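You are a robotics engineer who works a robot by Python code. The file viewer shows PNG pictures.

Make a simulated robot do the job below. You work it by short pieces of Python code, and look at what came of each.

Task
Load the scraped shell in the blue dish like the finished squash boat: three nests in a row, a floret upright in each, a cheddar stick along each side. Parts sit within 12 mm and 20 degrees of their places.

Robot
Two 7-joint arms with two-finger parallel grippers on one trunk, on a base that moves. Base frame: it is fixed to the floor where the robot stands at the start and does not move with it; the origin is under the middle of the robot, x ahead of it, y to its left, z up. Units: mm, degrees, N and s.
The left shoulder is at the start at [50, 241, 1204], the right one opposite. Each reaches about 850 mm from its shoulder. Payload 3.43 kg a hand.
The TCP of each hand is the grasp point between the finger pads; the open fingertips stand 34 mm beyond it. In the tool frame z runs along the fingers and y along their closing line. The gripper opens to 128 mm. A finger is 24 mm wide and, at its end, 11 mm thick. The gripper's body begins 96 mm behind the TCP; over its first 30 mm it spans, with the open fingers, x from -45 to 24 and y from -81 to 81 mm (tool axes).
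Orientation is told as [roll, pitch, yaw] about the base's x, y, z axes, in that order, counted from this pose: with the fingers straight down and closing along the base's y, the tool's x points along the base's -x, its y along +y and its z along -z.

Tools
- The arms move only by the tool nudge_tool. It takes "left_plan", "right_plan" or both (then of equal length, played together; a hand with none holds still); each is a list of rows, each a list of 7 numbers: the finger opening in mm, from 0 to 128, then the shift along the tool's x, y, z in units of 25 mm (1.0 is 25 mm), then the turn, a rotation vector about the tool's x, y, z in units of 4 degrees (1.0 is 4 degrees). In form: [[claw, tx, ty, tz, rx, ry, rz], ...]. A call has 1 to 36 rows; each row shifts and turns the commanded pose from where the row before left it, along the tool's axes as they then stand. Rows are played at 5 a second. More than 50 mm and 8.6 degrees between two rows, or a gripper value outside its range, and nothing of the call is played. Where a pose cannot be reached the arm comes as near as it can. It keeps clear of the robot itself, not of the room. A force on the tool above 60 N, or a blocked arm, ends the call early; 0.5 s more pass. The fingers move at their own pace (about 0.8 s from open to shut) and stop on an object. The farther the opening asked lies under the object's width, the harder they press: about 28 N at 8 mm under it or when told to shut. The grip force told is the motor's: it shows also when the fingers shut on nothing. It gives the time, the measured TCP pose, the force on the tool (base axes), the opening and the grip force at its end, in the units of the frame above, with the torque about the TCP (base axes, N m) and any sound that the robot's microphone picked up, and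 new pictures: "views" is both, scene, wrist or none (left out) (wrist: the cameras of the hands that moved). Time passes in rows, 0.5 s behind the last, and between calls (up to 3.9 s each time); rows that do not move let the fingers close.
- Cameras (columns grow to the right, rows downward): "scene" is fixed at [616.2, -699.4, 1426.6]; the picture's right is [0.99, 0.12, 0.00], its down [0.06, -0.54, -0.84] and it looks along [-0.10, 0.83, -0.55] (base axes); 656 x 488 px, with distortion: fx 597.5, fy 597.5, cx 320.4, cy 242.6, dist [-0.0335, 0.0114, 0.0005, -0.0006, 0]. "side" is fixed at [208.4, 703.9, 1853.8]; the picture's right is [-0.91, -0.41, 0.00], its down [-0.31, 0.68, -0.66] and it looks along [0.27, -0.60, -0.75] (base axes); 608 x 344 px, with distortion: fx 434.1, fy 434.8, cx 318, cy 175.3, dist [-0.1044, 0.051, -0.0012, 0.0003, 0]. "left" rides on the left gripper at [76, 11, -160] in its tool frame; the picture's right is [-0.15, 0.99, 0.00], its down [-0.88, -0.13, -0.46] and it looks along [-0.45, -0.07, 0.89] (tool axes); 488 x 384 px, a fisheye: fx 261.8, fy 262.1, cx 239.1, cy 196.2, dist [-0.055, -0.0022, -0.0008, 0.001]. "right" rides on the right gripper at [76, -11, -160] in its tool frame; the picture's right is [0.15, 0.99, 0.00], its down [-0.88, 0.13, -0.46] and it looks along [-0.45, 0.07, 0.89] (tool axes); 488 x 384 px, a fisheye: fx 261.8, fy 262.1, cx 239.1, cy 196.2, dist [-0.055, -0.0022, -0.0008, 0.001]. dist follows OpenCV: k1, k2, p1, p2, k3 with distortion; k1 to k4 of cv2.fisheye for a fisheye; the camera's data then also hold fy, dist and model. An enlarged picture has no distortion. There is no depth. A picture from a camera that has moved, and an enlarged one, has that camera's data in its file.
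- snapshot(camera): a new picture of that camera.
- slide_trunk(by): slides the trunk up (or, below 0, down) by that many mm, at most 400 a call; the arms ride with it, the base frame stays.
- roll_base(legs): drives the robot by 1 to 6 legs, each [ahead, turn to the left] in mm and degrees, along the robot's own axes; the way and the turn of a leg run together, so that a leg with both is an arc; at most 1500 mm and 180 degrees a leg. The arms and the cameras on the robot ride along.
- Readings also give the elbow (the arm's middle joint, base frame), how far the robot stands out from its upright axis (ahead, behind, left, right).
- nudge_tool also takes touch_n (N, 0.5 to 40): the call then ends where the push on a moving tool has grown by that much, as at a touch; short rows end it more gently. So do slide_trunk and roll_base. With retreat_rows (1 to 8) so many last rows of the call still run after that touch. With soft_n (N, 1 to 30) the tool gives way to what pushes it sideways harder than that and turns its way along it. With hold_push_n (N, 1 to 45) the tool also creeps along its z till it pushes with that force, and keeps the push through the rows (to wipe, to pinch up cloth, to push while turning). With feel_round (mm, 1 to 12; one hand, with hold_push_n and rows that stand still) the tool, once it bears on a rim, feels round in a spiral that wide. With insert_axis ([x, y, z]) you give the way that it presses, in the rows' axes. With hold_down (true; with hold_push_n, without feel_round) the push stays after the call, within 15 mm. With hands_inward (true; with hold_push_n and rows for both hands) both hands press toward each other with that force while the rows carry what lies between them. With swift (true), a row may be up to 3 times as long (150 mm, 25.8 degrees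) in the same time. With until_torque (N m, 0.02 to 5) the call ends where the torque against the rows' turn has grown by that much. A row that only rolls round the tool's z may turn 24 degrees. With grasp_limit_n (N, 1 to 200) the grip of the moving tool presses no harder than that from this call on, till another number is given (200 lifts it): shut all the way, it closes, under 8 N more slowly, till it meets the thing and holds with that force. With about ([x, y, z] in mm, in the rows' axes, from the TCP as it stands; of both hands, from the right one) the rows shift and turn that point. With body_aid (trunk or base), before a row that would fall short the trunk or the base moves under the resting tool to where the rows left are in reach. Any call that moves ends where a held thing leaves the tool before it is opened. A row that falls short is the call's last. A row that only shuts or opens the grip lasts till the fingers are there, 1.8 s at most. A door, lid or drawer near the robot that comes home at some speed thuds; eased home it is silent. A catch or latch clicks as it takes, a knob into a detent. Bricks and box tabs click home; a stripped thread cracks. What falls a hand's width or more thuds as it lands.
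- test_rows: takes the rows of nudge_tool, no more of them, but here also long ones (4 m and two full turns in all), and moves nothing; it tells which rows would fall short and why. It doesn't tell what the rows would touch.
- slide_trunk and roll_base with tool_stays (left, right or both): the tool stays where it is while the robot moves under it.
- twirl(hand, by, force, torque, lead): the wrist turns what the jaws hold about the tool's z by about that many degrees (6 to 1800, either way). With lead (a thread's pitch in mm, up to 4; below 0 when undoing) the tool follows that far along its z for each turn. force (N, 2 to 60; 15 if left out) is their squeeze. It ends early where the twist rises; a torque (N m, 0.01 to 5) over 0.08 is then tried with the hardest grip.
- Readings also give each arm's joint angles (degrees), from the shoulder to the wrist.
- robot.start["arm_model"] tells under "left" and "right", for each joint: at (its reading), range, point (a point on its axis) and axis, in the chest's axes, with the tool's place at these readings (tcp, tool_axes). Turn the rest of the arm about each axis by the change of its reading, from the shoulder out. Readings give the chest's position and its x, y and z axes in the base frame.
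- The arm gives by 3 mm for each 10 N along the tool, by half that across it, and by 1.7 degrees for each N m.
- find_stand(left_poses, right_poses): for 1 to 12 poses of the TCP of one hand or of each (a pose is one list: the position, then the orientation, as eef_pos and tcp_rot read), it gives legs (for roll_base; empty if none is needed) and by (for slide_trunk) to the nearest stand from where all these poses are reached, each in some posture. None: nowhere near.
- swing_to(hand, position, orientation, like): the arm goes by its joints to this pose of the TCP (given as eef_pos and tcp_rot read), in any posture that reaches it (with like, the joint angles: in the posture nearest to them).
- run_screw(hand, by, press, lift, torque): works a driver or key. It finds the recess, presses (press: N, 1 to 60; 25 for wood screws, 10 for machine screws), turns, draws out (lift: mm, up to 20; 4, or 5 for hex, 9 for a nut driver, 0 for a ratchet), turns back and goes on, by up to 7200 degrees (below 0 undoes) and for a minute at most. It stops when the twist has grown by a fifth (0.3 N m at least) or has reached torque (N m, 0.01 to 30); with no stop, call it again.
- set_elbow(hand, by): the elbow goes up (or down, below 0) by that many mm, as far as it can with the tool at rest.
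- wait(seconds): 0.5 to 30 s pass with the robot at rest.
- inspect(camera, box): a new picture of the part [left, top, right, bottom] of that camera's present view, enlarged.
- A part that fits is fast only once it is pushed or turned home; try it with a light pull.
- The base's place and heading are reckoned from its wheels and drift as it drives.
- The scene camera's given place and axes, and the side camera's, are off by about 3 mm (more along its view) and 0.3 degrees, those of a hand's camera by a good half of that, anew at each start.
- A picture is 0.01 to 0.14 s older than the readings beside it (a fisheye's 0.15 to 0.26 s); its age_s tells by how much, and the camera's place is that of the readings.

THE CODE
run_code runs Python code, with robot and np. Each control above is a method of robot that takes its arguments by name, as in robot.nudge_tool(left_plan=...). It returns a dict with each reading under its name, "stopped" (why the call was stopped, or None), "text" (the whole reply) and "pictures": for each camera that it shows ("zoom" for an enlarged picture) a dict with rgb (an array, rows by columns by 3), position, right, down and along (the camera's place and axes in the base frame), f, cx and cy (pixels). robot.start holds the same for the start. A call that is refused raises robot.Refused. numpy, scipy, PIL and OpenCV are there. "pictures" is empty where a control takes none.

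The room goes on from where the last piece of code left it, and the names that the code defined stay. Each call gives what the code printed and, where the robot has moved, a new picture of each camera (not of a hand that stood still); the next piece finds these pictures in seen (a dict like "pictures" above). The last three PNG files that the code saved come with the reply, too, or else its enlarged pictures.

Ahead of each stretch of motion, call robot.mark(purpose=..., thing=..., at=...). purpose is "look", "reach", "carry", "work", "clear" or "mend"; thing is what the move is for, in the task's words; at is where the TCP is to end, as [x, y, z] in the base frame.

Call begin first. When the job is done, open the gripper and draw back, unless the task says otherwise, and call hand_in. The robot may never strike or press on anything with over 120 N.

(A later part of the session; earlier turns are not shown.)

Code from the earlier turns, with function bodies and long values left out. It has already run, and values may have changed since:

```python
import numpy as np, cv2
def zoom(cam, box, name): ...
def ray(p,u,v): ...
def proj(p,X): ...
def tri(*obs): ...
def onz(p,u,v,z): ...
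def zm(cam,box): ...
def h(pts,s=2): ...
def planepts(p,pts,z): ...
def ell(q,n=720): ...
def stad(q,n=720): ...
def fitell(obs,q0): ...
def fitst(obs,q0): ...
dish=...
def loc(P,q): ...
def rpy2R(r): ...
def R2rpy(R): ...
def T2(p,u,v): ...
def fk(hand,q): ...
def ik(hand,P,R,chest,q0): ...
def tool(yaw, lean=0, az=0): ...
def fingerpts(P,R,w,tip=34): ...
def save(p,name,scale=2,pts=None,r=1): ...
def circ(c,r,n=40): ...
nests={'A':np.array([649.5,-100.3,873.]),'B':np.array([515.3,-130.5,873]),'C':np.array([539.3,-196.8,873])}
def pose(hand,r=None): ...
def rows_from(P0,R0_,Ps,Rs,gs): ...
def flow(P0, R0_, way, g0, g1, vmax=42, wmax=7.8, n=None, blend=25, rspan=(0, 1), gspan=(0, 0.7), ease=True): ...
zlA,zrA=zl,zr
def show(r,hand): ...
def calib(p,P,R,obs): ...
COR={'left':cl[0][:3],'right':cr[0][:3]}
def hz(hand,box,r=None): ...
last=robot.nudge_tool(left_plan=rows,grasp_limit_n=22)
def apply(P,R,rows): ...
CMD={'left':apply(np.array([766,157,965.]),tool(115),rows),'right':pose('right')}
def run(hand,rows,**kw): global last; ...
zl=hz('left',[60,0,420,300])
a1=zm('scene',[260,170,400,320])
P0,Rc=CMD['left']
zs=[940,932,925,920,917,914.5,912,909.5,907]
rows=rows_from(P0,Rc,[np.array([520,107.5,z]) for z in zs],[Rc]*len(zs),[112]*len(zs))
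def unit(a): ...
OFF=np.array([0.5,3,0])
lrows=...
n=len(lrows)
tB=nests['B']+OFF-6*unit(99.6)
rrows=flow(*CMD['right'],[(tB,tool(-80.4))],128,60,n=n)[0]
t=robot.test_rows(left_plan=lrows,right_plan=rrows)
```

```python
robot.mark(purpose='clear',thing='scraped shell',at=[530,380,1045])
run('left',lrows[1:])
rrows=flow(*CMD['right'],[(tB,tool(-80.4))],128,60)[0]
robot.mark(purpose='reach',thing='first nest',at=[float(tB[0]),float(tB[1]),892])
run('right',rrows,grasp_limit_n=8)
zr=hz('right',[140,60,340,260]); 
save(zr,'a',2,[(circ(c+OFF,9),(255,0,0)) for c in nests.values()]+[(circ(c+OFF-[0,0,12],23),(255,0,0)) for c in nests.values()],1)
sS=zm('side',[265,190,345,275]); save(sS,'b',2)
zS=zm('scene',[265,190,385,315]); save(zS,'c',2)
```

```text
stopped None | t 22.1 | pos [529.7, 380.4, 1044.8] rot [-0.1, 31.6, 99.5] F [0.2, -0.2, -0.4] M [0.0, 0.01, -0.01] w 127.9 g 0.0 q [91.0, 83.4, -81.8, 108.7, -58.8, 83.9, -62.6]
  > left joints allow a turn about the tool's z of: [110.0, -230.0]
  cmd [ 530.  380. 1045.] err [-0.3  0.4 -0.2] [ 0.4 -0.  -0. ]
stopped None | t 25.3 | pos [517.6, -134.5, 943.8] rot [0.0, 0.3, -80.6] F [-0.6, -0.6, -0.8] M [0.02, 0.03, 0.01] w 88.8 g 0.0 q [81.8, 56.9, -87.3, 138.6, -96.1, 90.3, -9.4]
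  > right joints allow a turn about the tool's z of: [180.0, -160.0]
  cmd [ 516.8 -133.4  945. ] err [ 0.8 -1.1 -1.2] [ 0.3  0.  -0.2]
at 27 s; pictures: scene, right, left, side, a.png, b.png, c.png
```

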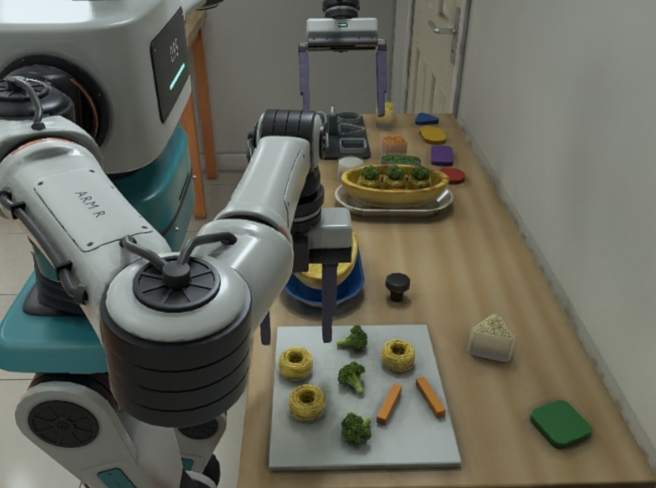

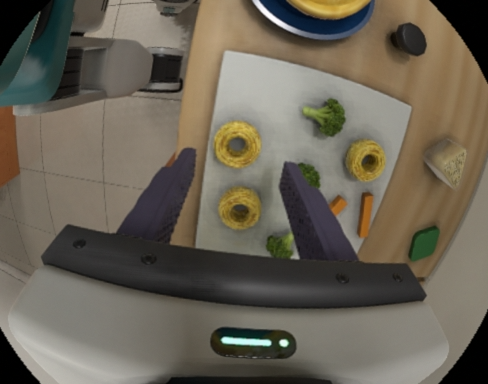

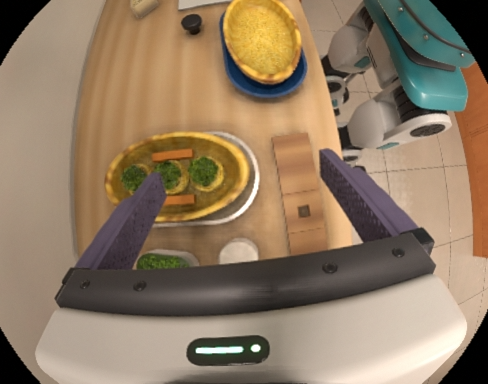

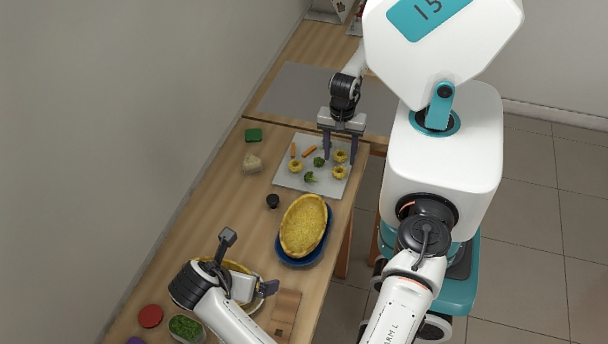

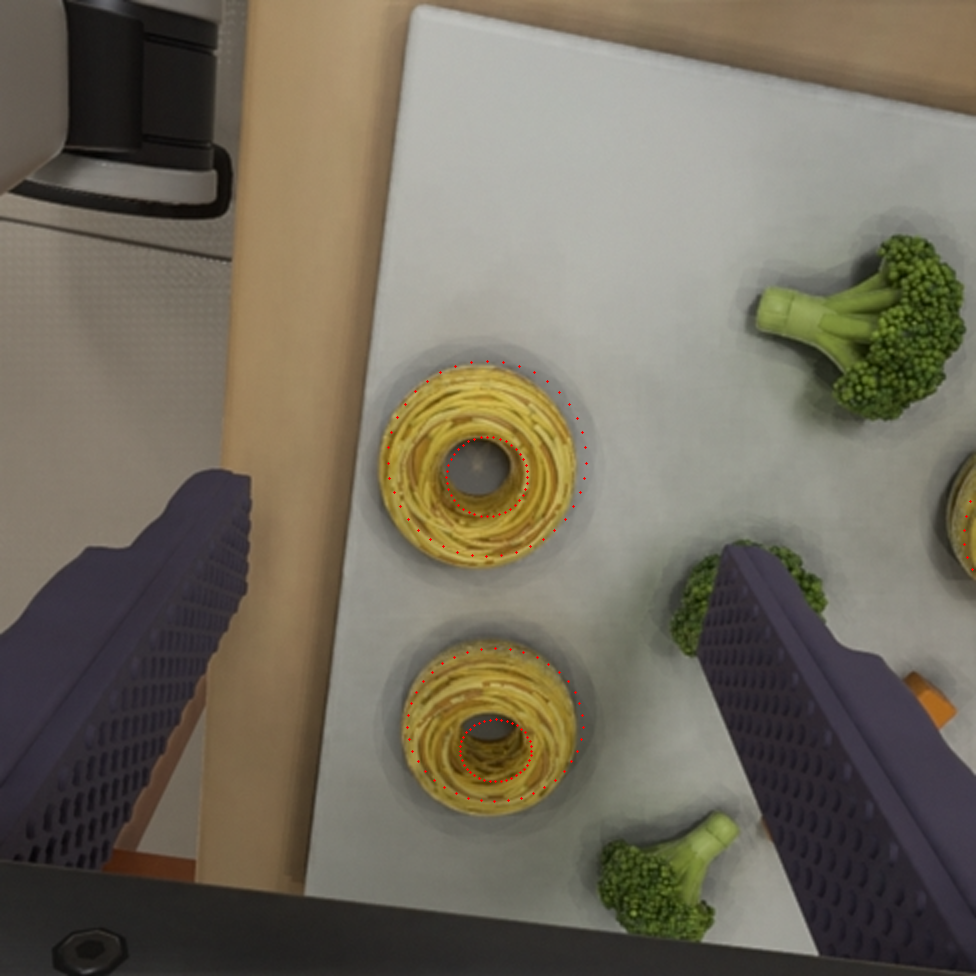

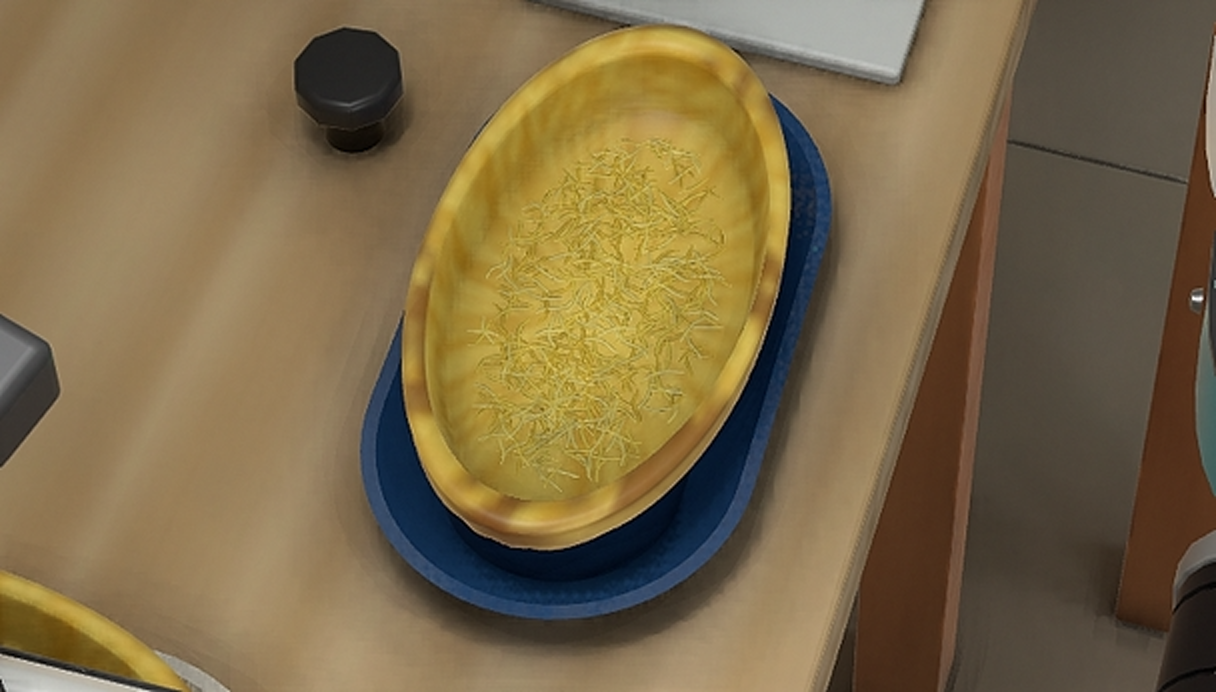

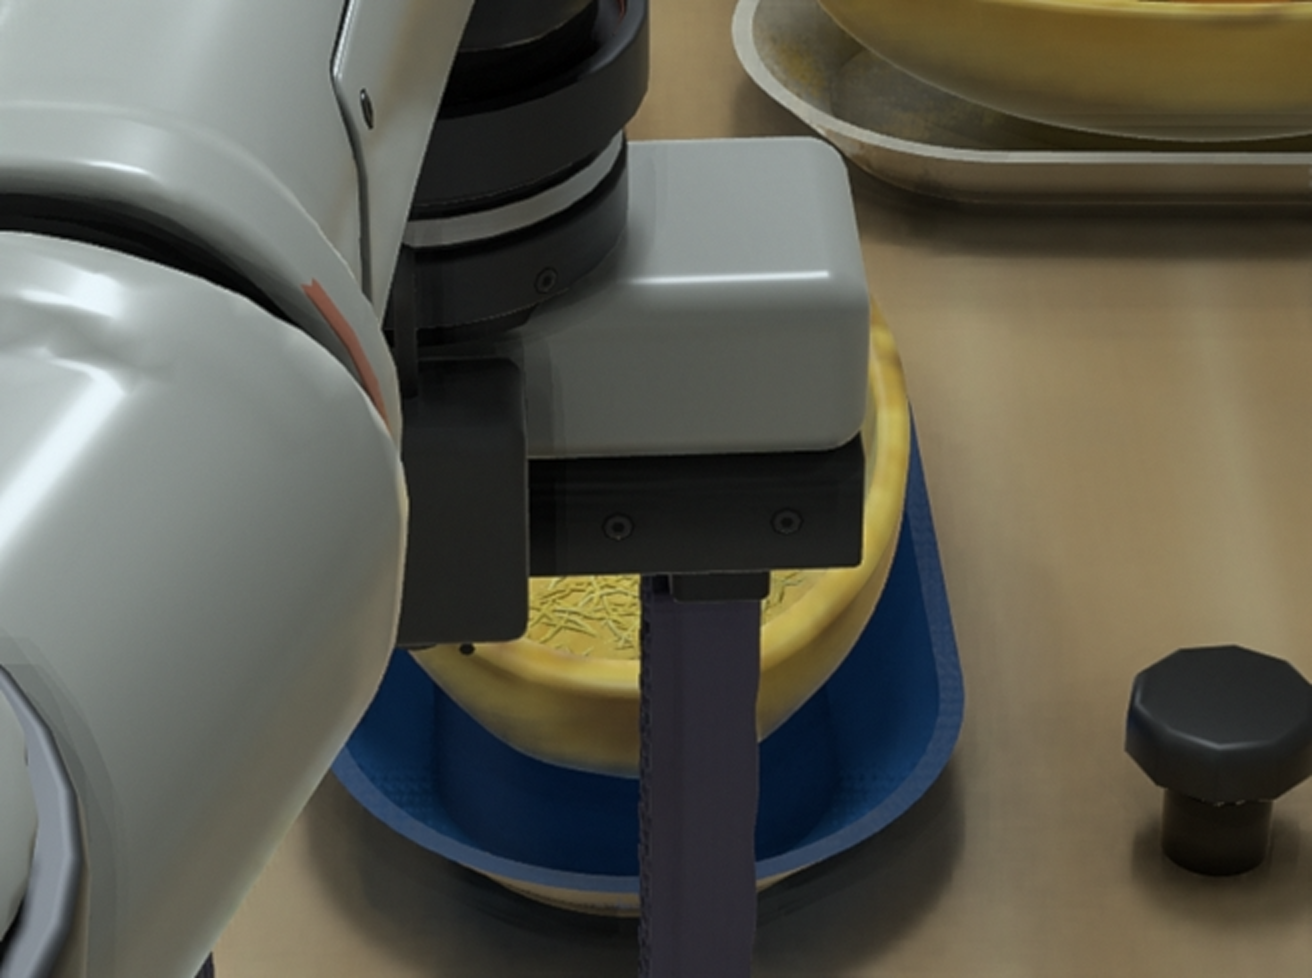

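```python
inn=h([(665,54),(620,60),(560,97),(500,160),(455,235),(428,320),(428,390),(447,450),(485,488),(535,500),(590,492),(650,455),(705,395),(745,320),(767,240),(767,160),(745,100),(710,65)])
for z in (899,900.5,902):
    Pp=planepts(sS,inn,z); e=cv2.fitEllipse(Pp[:,:2].astype(np.float32)); print(z,np.round(e[0],1),np.round(e[1],1),round(e[2],1))
print('B',onz(*T2(zr,478,465),861),onz(*T2(zr,478,464),848),'C',onz(*T2(zr,490,728),861))
zrc=dict(zrA); zrc['position']=zrA['position']+rpy2R([-0.1,-0.1,8.3])@COR['right']
print('B tri',tri(T2(zr,478,465),T2(zrc,544,366)),'C',tri(T2(zr,490,728),T2(zrc,341,379)))
print('corner',tri(T2(zr,414,6),T2(zrc,809,319)))
print('f1 stem',tri(T2(zr,760,309),T2(zrc,638,541)), 'f3 stem',tri(T2(zr,728,820),T2(zrc,274,568)))
zl=hz('left',[200,0,330,110]); save(zl,'a',2,[(ell([520,107.5,901,92.7,52.5,99.6],80),(255,0,0))])
```

```text
899 [518.5 107.6] [102.5 185.8] 6.9
900.5 [518.  108.6] [102.3 185.5] 6.9
902 [517.5 109.5] [102.2 185.2] 6.9
B [ 514.1 -128.7  861. ] [ 515.1 -131.8  848. ] C [ 538.7 -194.4  861. ]
B tri (array([ 513.8, -128. ,  863.4]), [0.1, 0.1]) C (array([ 538.1, -193.5,  862.6]), [0.3, 0.3])
corner (array([474. , -46.1, 858.3]), [0.2, 0.2])
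f1 stem (array([562.4, -76.8, 860.3]), [0.3, 0.3]) f3 stem (array([ 613. , -204.7,  855.6]), [0.4, 0.4])
at 27 s; pictures: a.png
```

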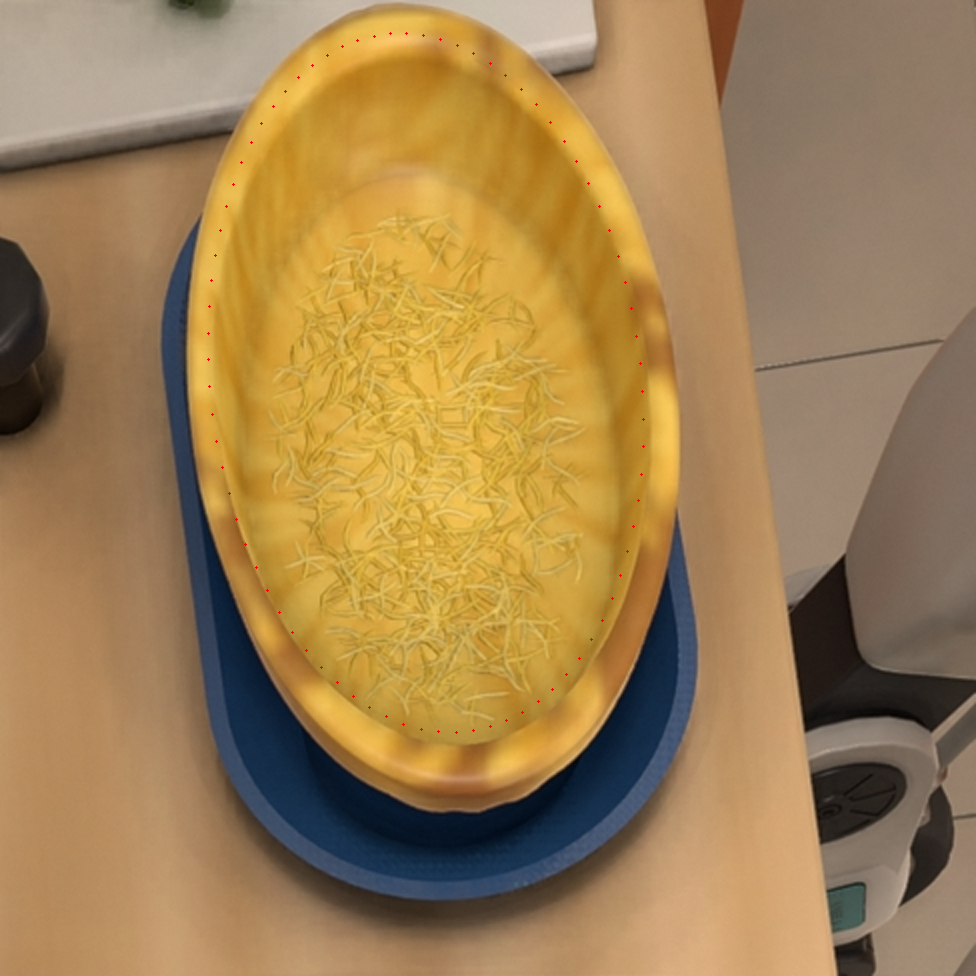

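```python
SH=np.array([517.,112,901]); SA=98.
def shp(a,b,z): 
    p=SH+a*unit(SA)+b*unit(SA-90); p[2]=z; return p
def V(p): return [round(float(x),1) for x in p]
g=np.array([514,-128.5,892])-6*unit(SA)
rows=flow(*CMD['right'],[(g,tool(SA-180))],60,60,vmax=22)[0]+[[38,0,0,0,0,0,0]]
robot.mark(purpose='reach',thing='first nest',at=V(g))
run('right',rows,grasp_limit_n=10)
if 41<last['right_gripper_width']<49:
    hv=shp(43.5,0,950)
    rows=flow(*CMD['right'],[(g+[0,3,45],tool(SA-180)),(g+[0,50,75],tool(SA-180)),(hv+[4,-35,17],tool(SA-180)),(hv,tool(SA-180))],38,38,vmax=34,blend=18)[0]
    print(robot.test_rows(right_plan=rows)['text'])
    robot.mark(purpose='carry',thing='first nest',at=V(shp(43.5,0,922)))
    run('right',rows)
    zr=hz('right',[120,40,360,280]); save(zr,'a',2,[(ell([SH[0],SH[1],901,92.7,52,SA],80),(255,0,0))])
```

```text
stopped None | t 29.9 | pos [515.7, -135.3, 891.3] rot [-0.2, 0.2, -81.7] F [-0.3, -0.6, 0.0] M [-0.01, 0.0, 0.03] w 43.1 g 8.5 q [77.5, 56.0, -95.2, 136.7, -105.9, 84.5, -8.1]
  > right joints allow a turn about the tool's z of: [180.0, -160.0]
  cmd [ 514.8 -134.4  892. ] err [ 0.9 -0.9 -0.7] [0.2 0.2 0.3]
every row is in reach
stopped None | t 32.7 | pos [510.7, 154.0, 950.4] rot [-0.3, -0.2, -81.7] F [-0.8, 0.2, -1.3] M [0.01, -0.03, -0.02] w 43.1 g 8.2 q [85.3, -2.7, -89.0, 95.8, -94.3, 91.7, 8.4]
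  > right joints allow a turn about the tool's z of: [170.0, -180.0]
  cmd [510.9 155.1 950. ] err [-0.2 -1.1  0.4] [-0.2  0.3  0.3]
at 33 s; pictures: scene, right, side, a.png
```

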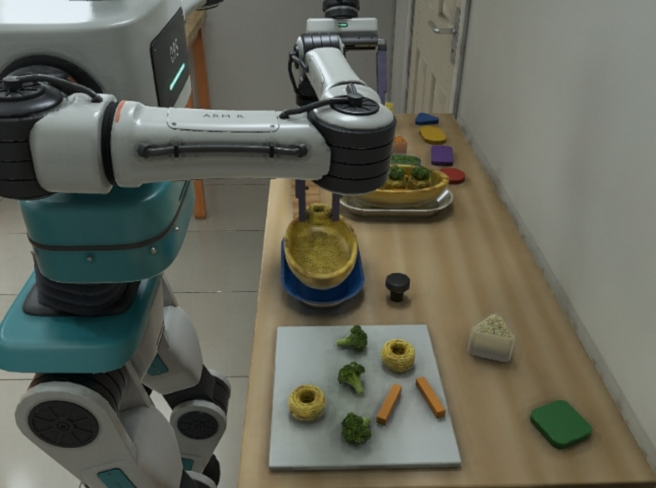

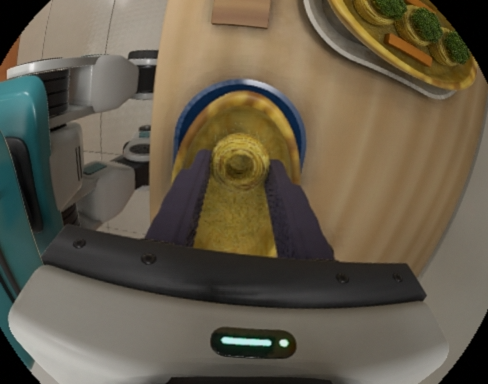

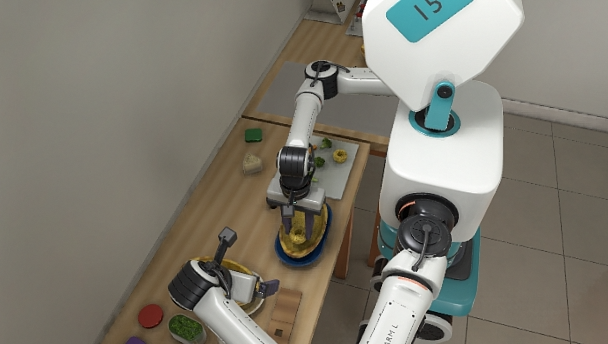

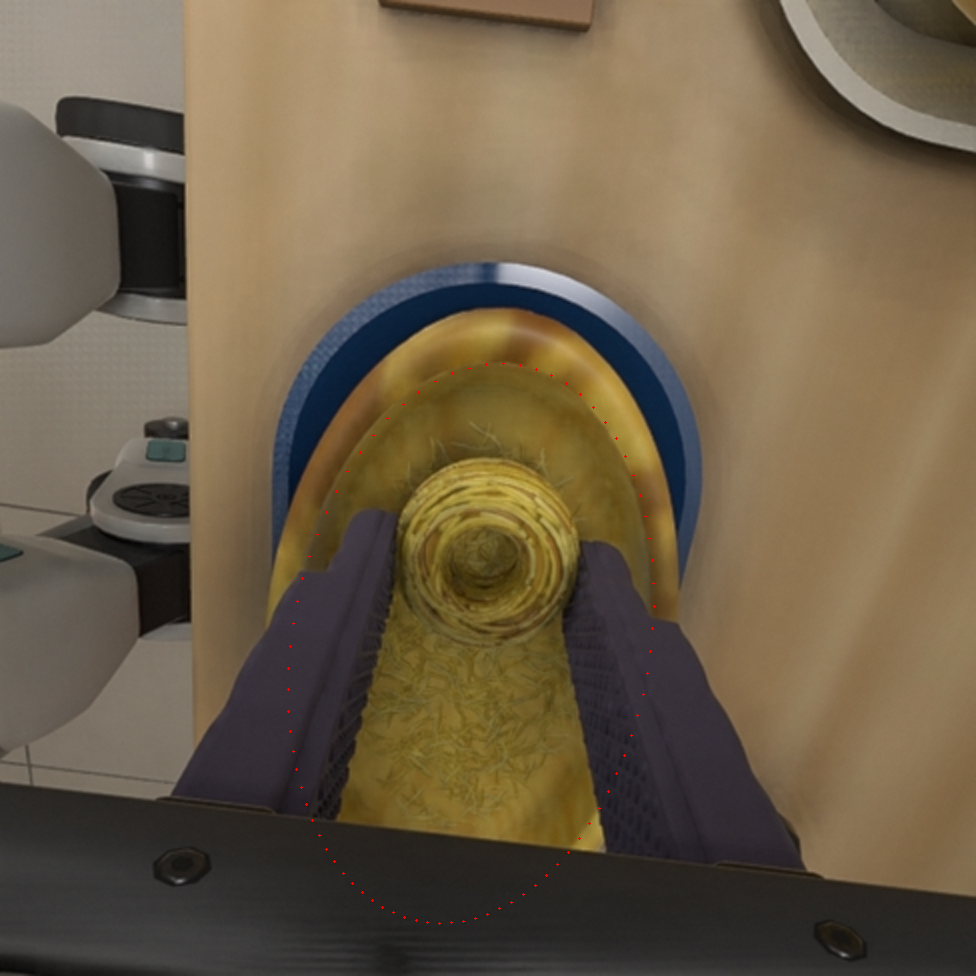

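```python
P,R=pose('right')
c=onz(*T2(zr,488,552),P[2]-31); print('nest in tool',R.T@(c-P), loc(c,[SH[0],SH[1],901,0,0,SA]))
def lower(hand,target,zs,g,touch=2.0,R=None):
    P0,Rc=CMD[hand]; R=Rc if R is None else R
    pts=[np.array([target[0],target[1],z]) for z in zs]
    rows=rows_from(P0,Rc,pts,[R]*len(zs),[g]*len(zs))
    r=run(hand,rows,touch_n=touch)
    if r['stopped']: CMD[hand]=(np.array([target[0],target[1],r[hand+'_eef_pos'][2]]),R)
    return r
robot.mark(purpose='carry',thing='first nest',at=V(shp(43.5,0,922)))
lower('right',shp(43.5,0,0),[942,934,928,925,922.5,920,917.5,915],38,2.5)
```

```text
nest in tool [ 8.2 -0.6 31. ] [[50.6  1.2 18.4]]
stopped stopped in row 8 (right hand): the force on the tool changed by as much as was asked; the commanded pose now lies on the row's line, as far along as the tool got | t 35.1 | pos [512.7, 155.2, 920.9] rot [-0.3, 0.1, -81.8] F [0.6, -0.8, 0.8] M [0.01, 0.02, 0.0] w 43.1 g 8.8 q [82.7, -2.5, -92.0, 95.3, -97.3, 88.9, 8.0]
  > right joints allow a turn about the tool's z of: [170.0, -180.0]
  > stopped in row 8 (right hand): the force on the tool changed by as much as was asked; the commanded pose now lies on the row's line, as far along as the tool got
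  cmd [512.7 155.2 920.9] err [0. 0. 0.] [0. 0. 0.]
at 35 s; pictures: scene, right, side
```

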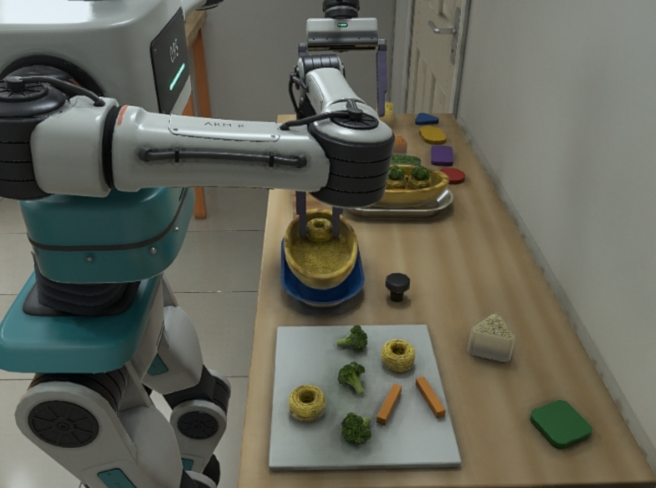

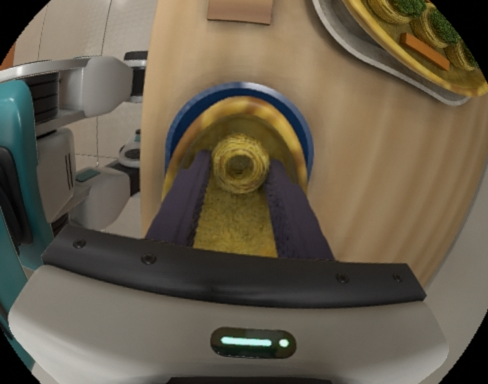

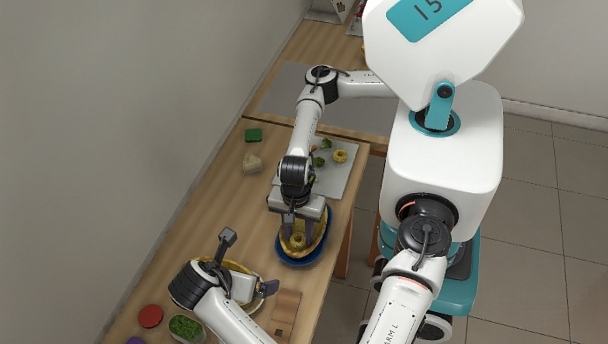

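```python
OFF=np.array([-1,2.3,0])
def leave(hand,gopen,up,way,g1,vmax=38,gspan=(0.3,0.8)):
    P0,Rc=CMD[hand]
    r1=[[gopen,0,0,0,0,0,0]]
    w=[(P0+np.array(up,float),Rc)]+way
    return r1+flow(P0,Rc,w,gopen,g1,vmax=vmax,blend=14,gspan=gspan)[0]
tA=nests['A']+OFF; tA[2]=940
P0,Rc=CMD['right']
rows=leave('right',49,[0,0,38],[(P0+[15,-45,52],tool(-79)),(tA+[-8,25,18],tool(-64)),(tA,tool(-62))],60,vmax=34)
print(np.array(rows)[:5])
robot.mark(purpose='clear',thing='first nest',at=V(P0+[0,0,38]))
run('right',rows[:1])
robot.mark(purpose='reach',thing='second nest',at=V([tA[0],tA[1],892]))
run('right',rows[1:])
zr=hz('right',[140,60,340,260]); 
save(zr,'a',2,[(circ(nests['A']+OFF-[0,0,12],23),(255,0,0))],1)
sS=zm('side',[265,190,345,275]); save(sS,'b',2)
```

```text
[[49.   0.   0.   0.   0.   0.   0. ]
 [49.  -0.   0.  -0.7 -0.   0.   0. ]
 [49.  -0.4  0.1 -0.9  0.  -0.  -0.2]
 [49.  -1.2  0.2 -0.3  0.  -0.  -0.5]
 [49.7 -1.2  0.4 -0.   0.  -0.  -0.5]]
stopped None | t 35.6 | pos [512.7, 155.1, 920.9] rot [-0.3, 0.1, -81.8] F [-0.4, 0.0, 0.3] M [0.02, -0.01, -0.01] w 49.1 g 0.1 q [82.7, -2.5, -92.0, 95.3, -97.3, 88.9, 8.1]
  > right joints allow a turn about the tool's z of: [170.0, -180.0]
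  cmd [510.9 155.1 920.9] err [1.8 0.  0. ] [0.1 0.3 0.2]
stopped None | t 38.5 | pos [648.0, -97.8, 939.5] rot [0.1, 0.1, -62.0] F [-0.2, 0.0, 0.0] M [-0.03, -0.02, 0.0] w 60.3 g 0.1 q [83.5, 43.8, -87.3, 108.6, -95.0, 89.6, -44.9]
  > right joints allow a turn about the tool's z of: [220.0, -120.0]
  cmd [648.5 -98.  940. ] err [-0.5  0.2 -0.5] [ 0.1 -0.  -0. ]
at 38 s; pictures: scene, right, side, a.png, b.png
```

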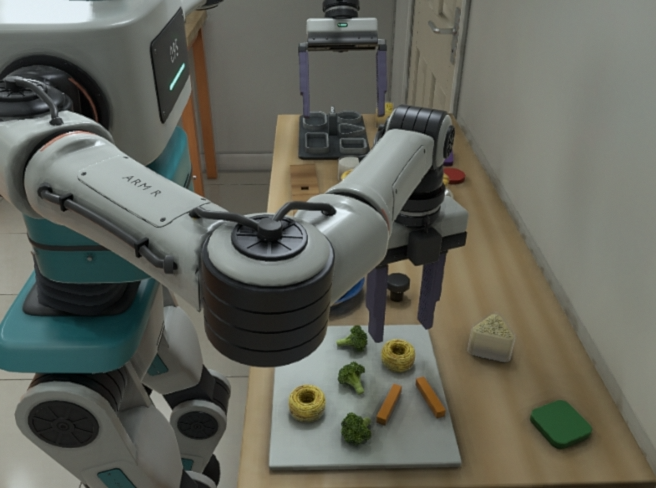

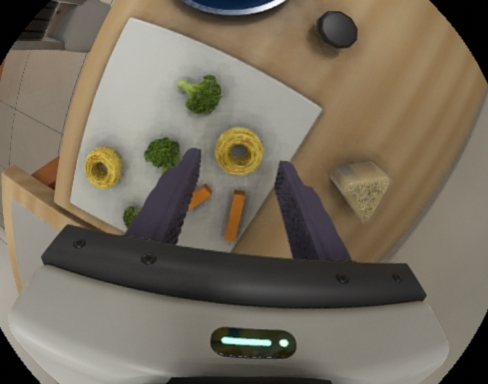

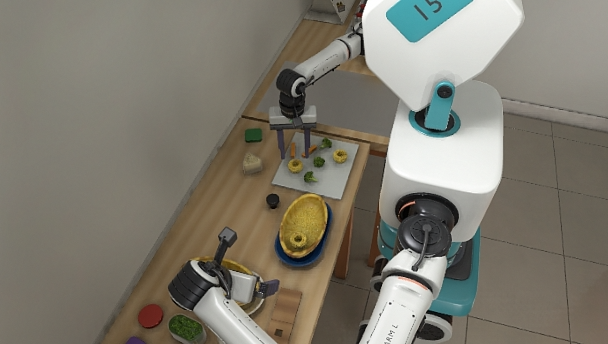

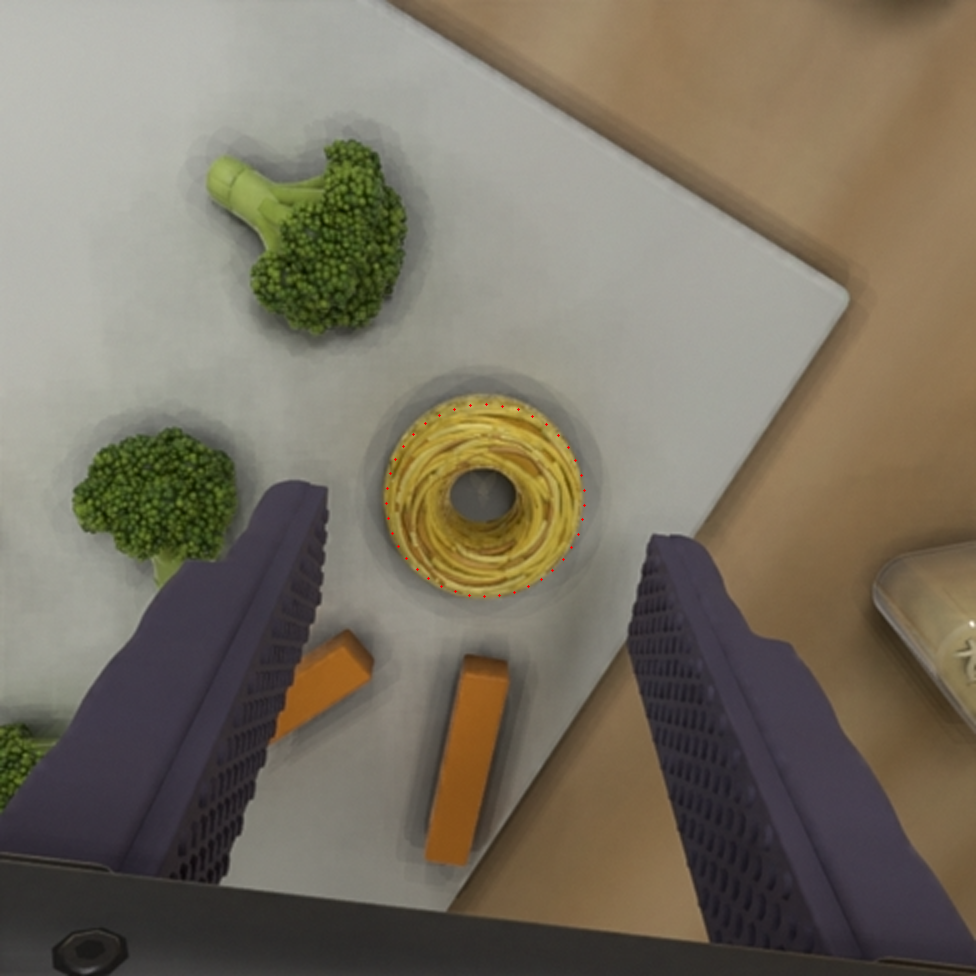

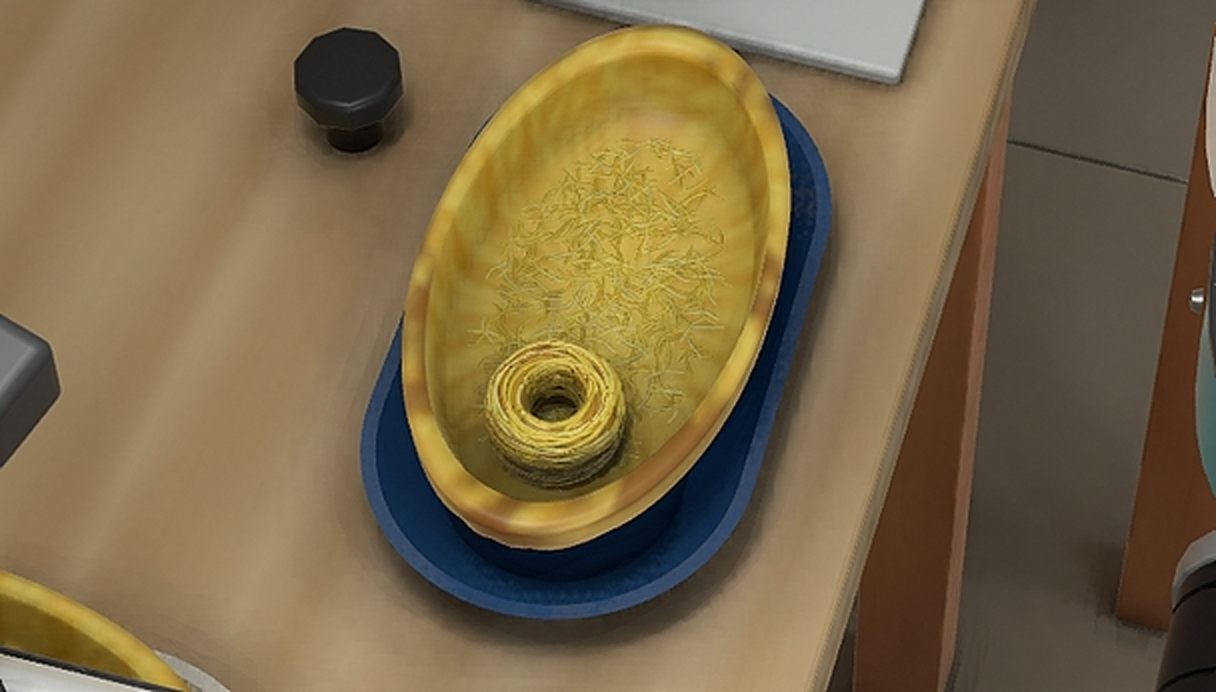

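```python
zrA2=zr
SHF=[518,108.6,900.5,0,0,97.5]
print('nest1',loc(onz(*T2(sS,556,414),890.5),SHF))
g=onz(*T2(zr,484,496),861); print(g); g[2]=892
rows=flow(*CMD['right'],[(g,tool(-62))],60,60,vmax=22)[0]+[[38,0,0,0,0,0,0]]
robot.mark(purpose='reach',thing='second nest',at=V(g))
run('right',rows)
if 41<last['right_gripper_width']<49:
    hv=shp(0,0,955)
    rows=flow(*CMD['right'],[(g+[0,2,42],tool(-62)),(g+[-25,40,72],tool(-66)),(hv+[15,-25,12],tool(SA-178)),(hv,tool(SA-180))],38,38,vmax=34,blend=18)[0]
    robot.mark(purpose='carry',thing='second nest',at=V(shp(0,0,921)))
    run('right',rows)
    zr=hz('right',[120,40,360,280]); save(zr,'a',2,[(ell([SH[0],SH[1],901,92.7,52,SA],80),(255,0,0))])
```

```text
nest1 [[ 52.4   1.1 -10. ]]
[647.1 -96.6 861. ]
stopped None | t 41.5 | pos [646.4, -97.1, 890.0] rot [0.1, 0.0, -62.0] F [-0.8, -0.8, -0.3] M [-0.01, -0.01, 0.01] w 42.4 g 8.7 q [78.5, 43.1, -90.0, 107.1, -100.4, 84.9, -45.1]
  > right joints allow a turn about the tool's z of: [220.0, -120.0]
  cmd [647.1 -96.6 892. ] err [-0.7 -0.5 -2. ] [ 0.  -0.1  0. ]
stopped None | t 44.1 | pos [516.2, 110.9, 954.3] rot [-0.3, 0.0, -81.8] F [0.5, 0.2, -0.8] M [0.03, -0.03, 0.01] w 42.4 g 8.0 q [85.1, 5.4, -88.0, 104.2, -94.1, 92.7, 8.9]
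  > right joints allow a turn about the tool's z of: [160.0, -180.0]
  cmd [517. 112. 955.] err [-0.8 -1.1 -0.7] [-0.   0.3  0.2]
at 44 s; pictures: scene, right, side, a.png
```

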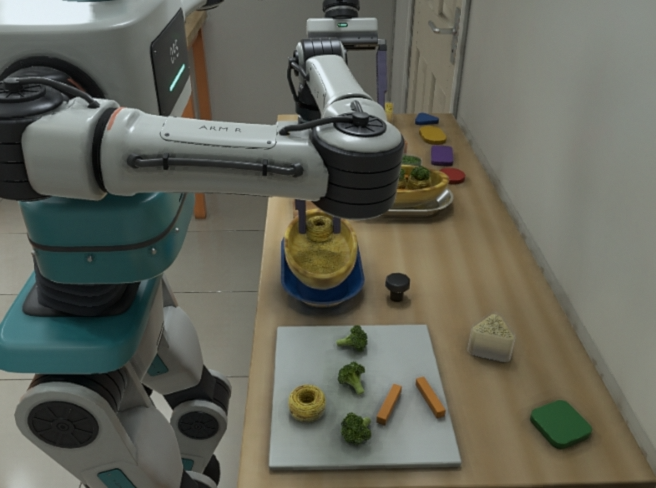

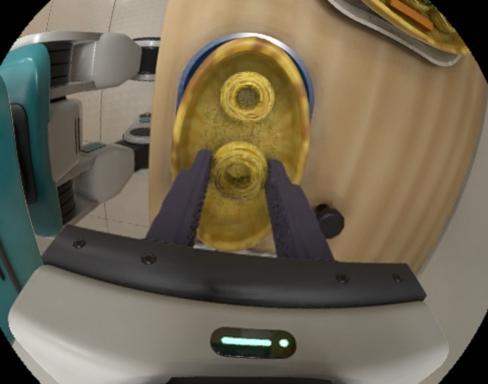

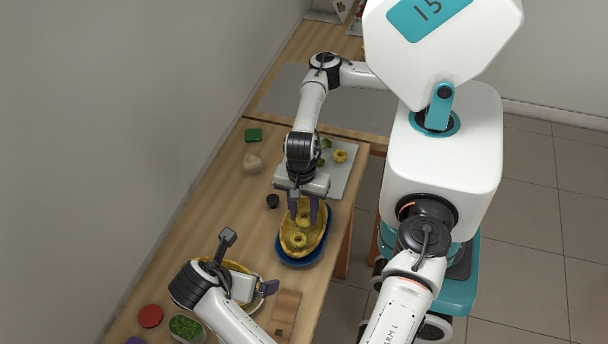

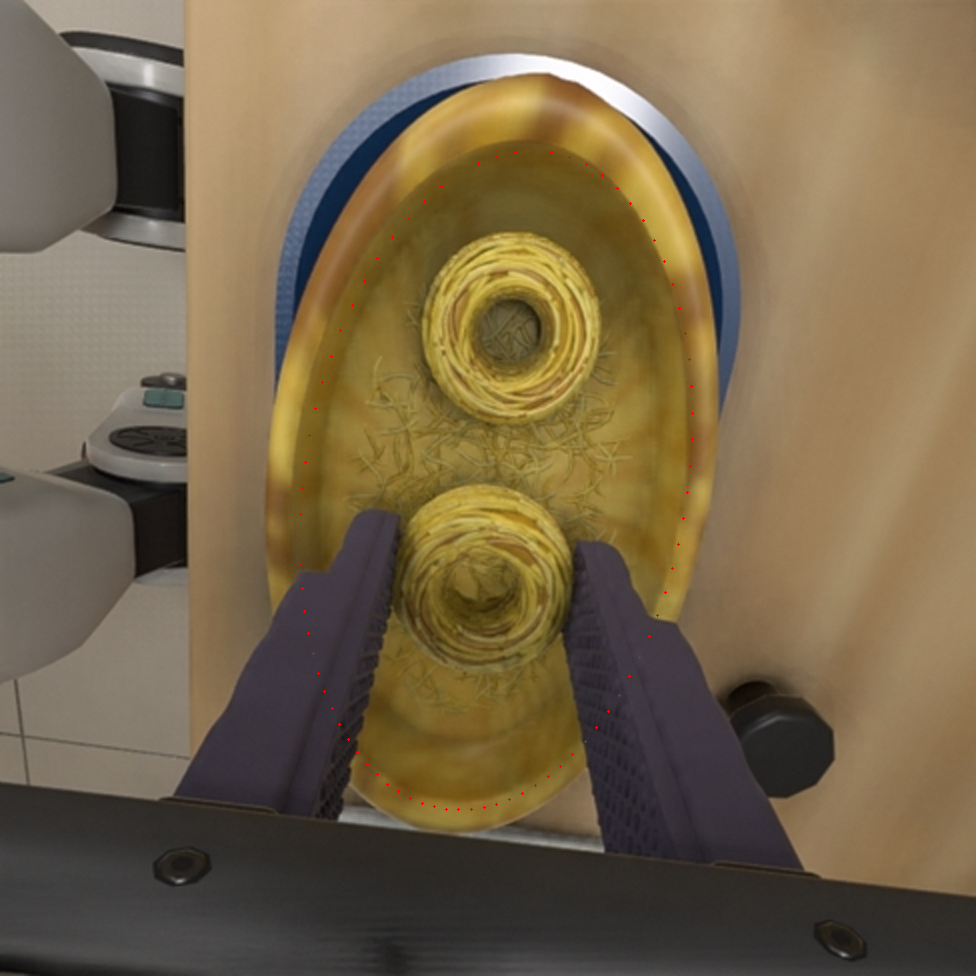

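```python
P,R=pose('right')
out=h([(535,73),(480,84),(420,120),(360,190),(310,280),(277,390),(266,500),(271,600),(360,797),(410,823),(460,832),(520,818),(570,783),(684,610),(708,510),(719,400),(712,290),(685,195),(640,125),(585,84)])
for z in (897,899,901,903):
    Pp=planepts(zr,out,z); e=cv2.fitEllipse(Pp[:,:2].astype(np.float32)); print(z,np.round(e[0],1),np.round(e[1],1),round(e[2],1))
print('cam',zr['position'],P+R@(np.array([76,-11,-160])+COR['right']))
c=onz(*T2(zr,484,578),P[2]-30); print('nest in tool',R.T@(c-P))
n1=onz(*T2(zr,511,327),890.5); print(n1,loc(n1,[SH[0],SH[1],901,0,0,SA]))
```

```text
897 [515.6 112.6] [122.1 213.2] 8.3
899 [515.4 113.2] [121.  211.2] 8.3
901 [515.2 113.8] [119.9 209.3] 8.3
903 [515.  114.5] [118.8 207.3] 8.3
cam [ 495.7  182.4 1115.3] [ 496.   183.2 1114.3]
nest in tool [-0.8  0.1 30. ]
[506.9 165.6 890.5] [[ 54.5   2.5 -10.5]]
at 44 s; pictures: none, as the robot has not moved
```

```python
SH=np.array([515.8,113.2,901]); SA=98.2
t=shp(0.5,0,0)
robot.mark(purpose='carry',thing='second nest',at=V(shp(0.5,0,920)))
r=lower('right',t,[946,937,929,924,921.5,919,916.5,914],38,2.5)
if r['stopped'] and abs(r['right_eef_pos'][2]-920)<3.5:
    P0,Rc=CMD['right']
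    tC=np.array([538.5,-194,940])+5*unit(SA)
    rows=leave('right',51,[0,0,38],[(P0+[4,-45,52],tool(SA-180)),(tC+[-2,25,18],tool(SA-180)),(tC,tool(SA-180))],60,vmax=34)
    robot.mark(purpose='clear',thing='second nest',at=V(P0+[0,0,38]))
    run('right',rows[:1])
    robot.mark(purpose='reach',thing='third nest',at=V([tC[0],tC[1],892]))
    run('right',rows[1:])
    zr=hz('right',[140,60,340,260]); 
    save(zr,'a',2,[(circ(np.array([538.5,-194,861]),23),(255,0,0))],1)
    sS=zm('side',[265,190,345,275]); save(sS,'b',2)
```

```text
stopped stopped in row 7 (right hand): the force on the tool changed by as much as was asked; the commanded pose now lies on the row's line, as far along as the tool got | t 46.4 | pos [515.2, 113.7, 919.8] rot [-0.3, 0.1, -81.7] F [1.2, -0.6, 1.4] M [0.01, -0.04, 0.0] w 42.4 g 7.7 q [82.0, 5.3, -91.4, 103.6, -98.0, 89.7, 8.5]
  > right joints allow a turn about the tool's z of: [170.0, -180.0]
  > stopped in row 7 (right hand): the force on the tool changed by as much as was asked; the commanded pose now lies on the row's line, as far along as the tool got
  cmd [515.2 113.7 919.8] err [0. 0. 0.] [0. 0. 0.]
stopped None | t 47.2 | pos [515.2, 113.7, 919.8] rot [-0.3, 0.1, -81.7] F [0.0, -0.4, 0.3] M [0.05, -0.01, -0.02] w 50.7 g 0.2 q [82.0, 5.3, -91.4, 103.6, -98.0, 89.7, 8.5]
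  > right joints allow a turn about the tool's z of: [170.0, -180.0]
  cmd [515.7 113.7 919.8] err [-0.5  0.   0. ] [0.1 0.3 0.3]
stopped None | t 50.1 | pos [538.8, -190.4, 940.0] rot [-0.1, 0.1, -81.6] F [0.2, 0.5, 0.7] M [-0.04, -0.01, -0.01] w 62.8 g 0.0 q [79.5, 68.7, -84.9, 136.5, -96.0, 89.5, -22.3]
  > right joints allow a turn about the tool's z of: [190.0, -150.0]
  cmd [ 537.8 -189.1  940. ] err [ 1.  -1.3  0. ] [0.1 0.1 0.2]
at 50 s; pictures: scene, right, side, a.png, b.png
```

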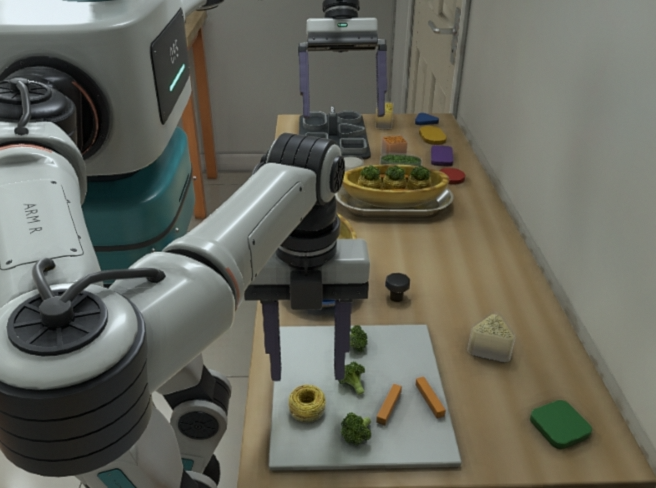

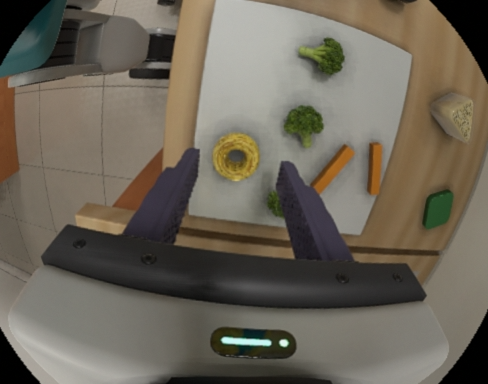

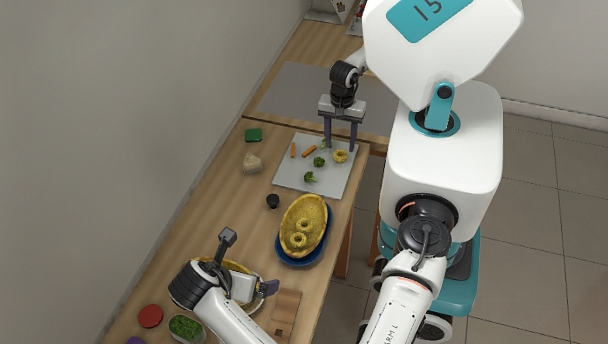

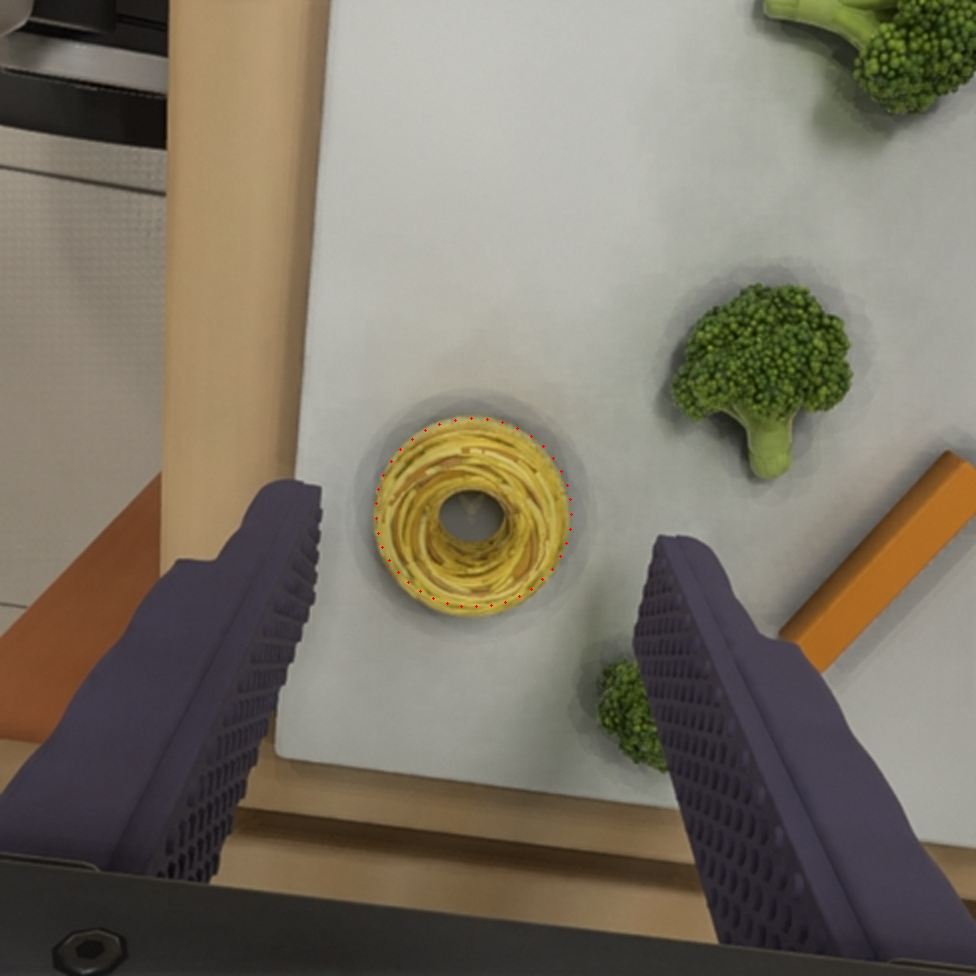

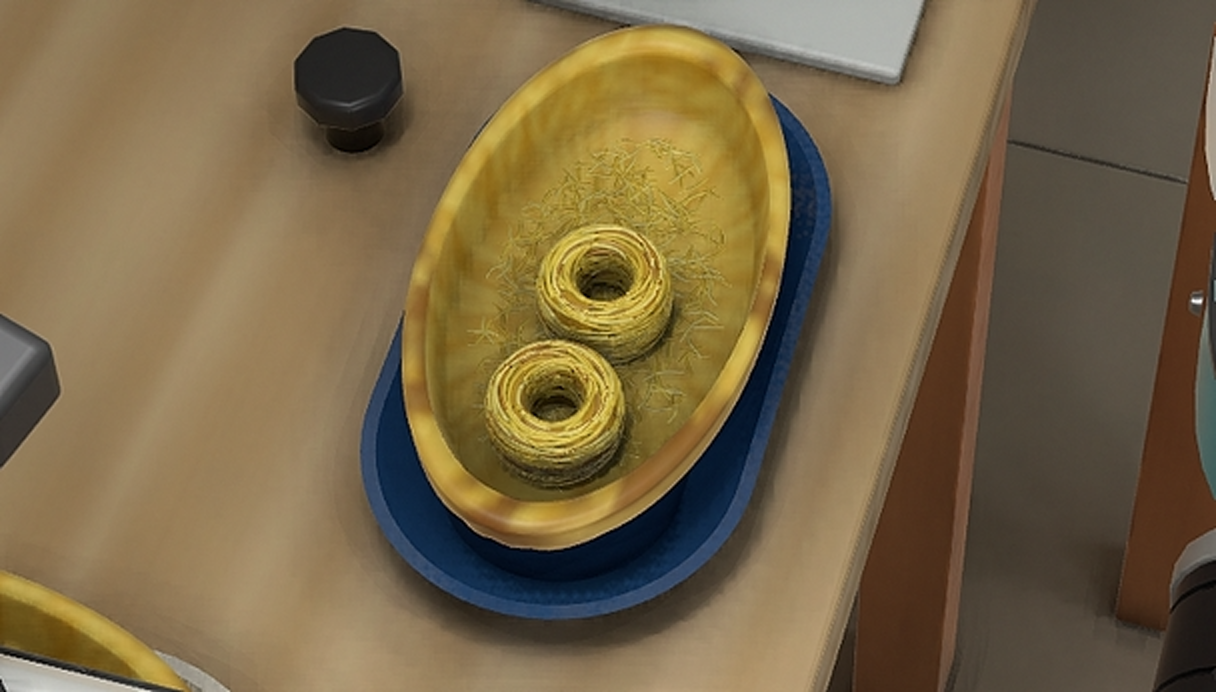

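```python
zrC=zr
print('nest2',loc(onz(*T2(sS,604,296),890.5),SHF))
c=onz(*T2(zr,472,517),861); print(c); g=c+6.5*unit(SA); g[2]=892
rows=flow(*CMD['right'],[(g,tool(SA-180))],60,60,vmax=22)[0]+[[38,0,0,0,0,0,0]]
robot.mark(purpose='reach',thing='third nest',at=V(g))
run('right',rows)
if 41<last['right_gripper_width']<49:
    hv=shp(-44.5,0,955)
    rows=flow(*CMD['right'],[(g+[0,2,42],tool(SA-180)),(g+[-3,50,72],tool(SA-180)),(hv+[2,-30,12],tool(SA-180)),(hv,tool(SA-180))],38,38,vmax=34,blend=18)[0]
    robot.mark(purpose='carry',thing='third nest',at=V(shp(-44.5,0,921)))
    run('right',rows)
    zr=hz('right',[120,20,360,260]); save(zr,'a',2,[(ell([SH[0],SH[1],901,104.6,59.5,SA],80),(255,0,0))])
```

```text
nest2 [[  4.1   1.7 -10. ]]
[ 538.2 -194.3  861. ]
stopped None | t 52.9 | pos [538.9, -187.3, 891.2] rot [0.2, -0.2, -81.6] F [-0.2, 0.2, -0.6] M [0.02, 0.0, 0.03] w 42.5 g 7.8 q [75.1, 67.5, -91.2, 134.8, -104.8, 83.5, -21.7]
  > right joints allow a turn about the tool's z of: [190.0, -150.0]
  cmd [ 537.3 -187.9  892. ] err [ 1.6  0.6 -0.8] [-0.2 -0.2  0.2]
stopped None | t 55.6 | pos [521.8, 69.2, 953.3] rot [0.1, -0.1, -81.6] F [-0.7, -0.8, 0.7] M [0.01, -0.02, 0.0] w 42.5 g 8.1 q [85.3, 13.5, -87.6, 112.1, -93.7, 92.9, 8.4]
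  > right joints allow a turn about the tool's z of: [160.0, -180.0]
  cmd [522.1  69.2 955. ] err [-0.3  0.  -1.7] [-0.1 -0.1  0.2]
at 56 s; pictures: scene, right, side, a.png
```

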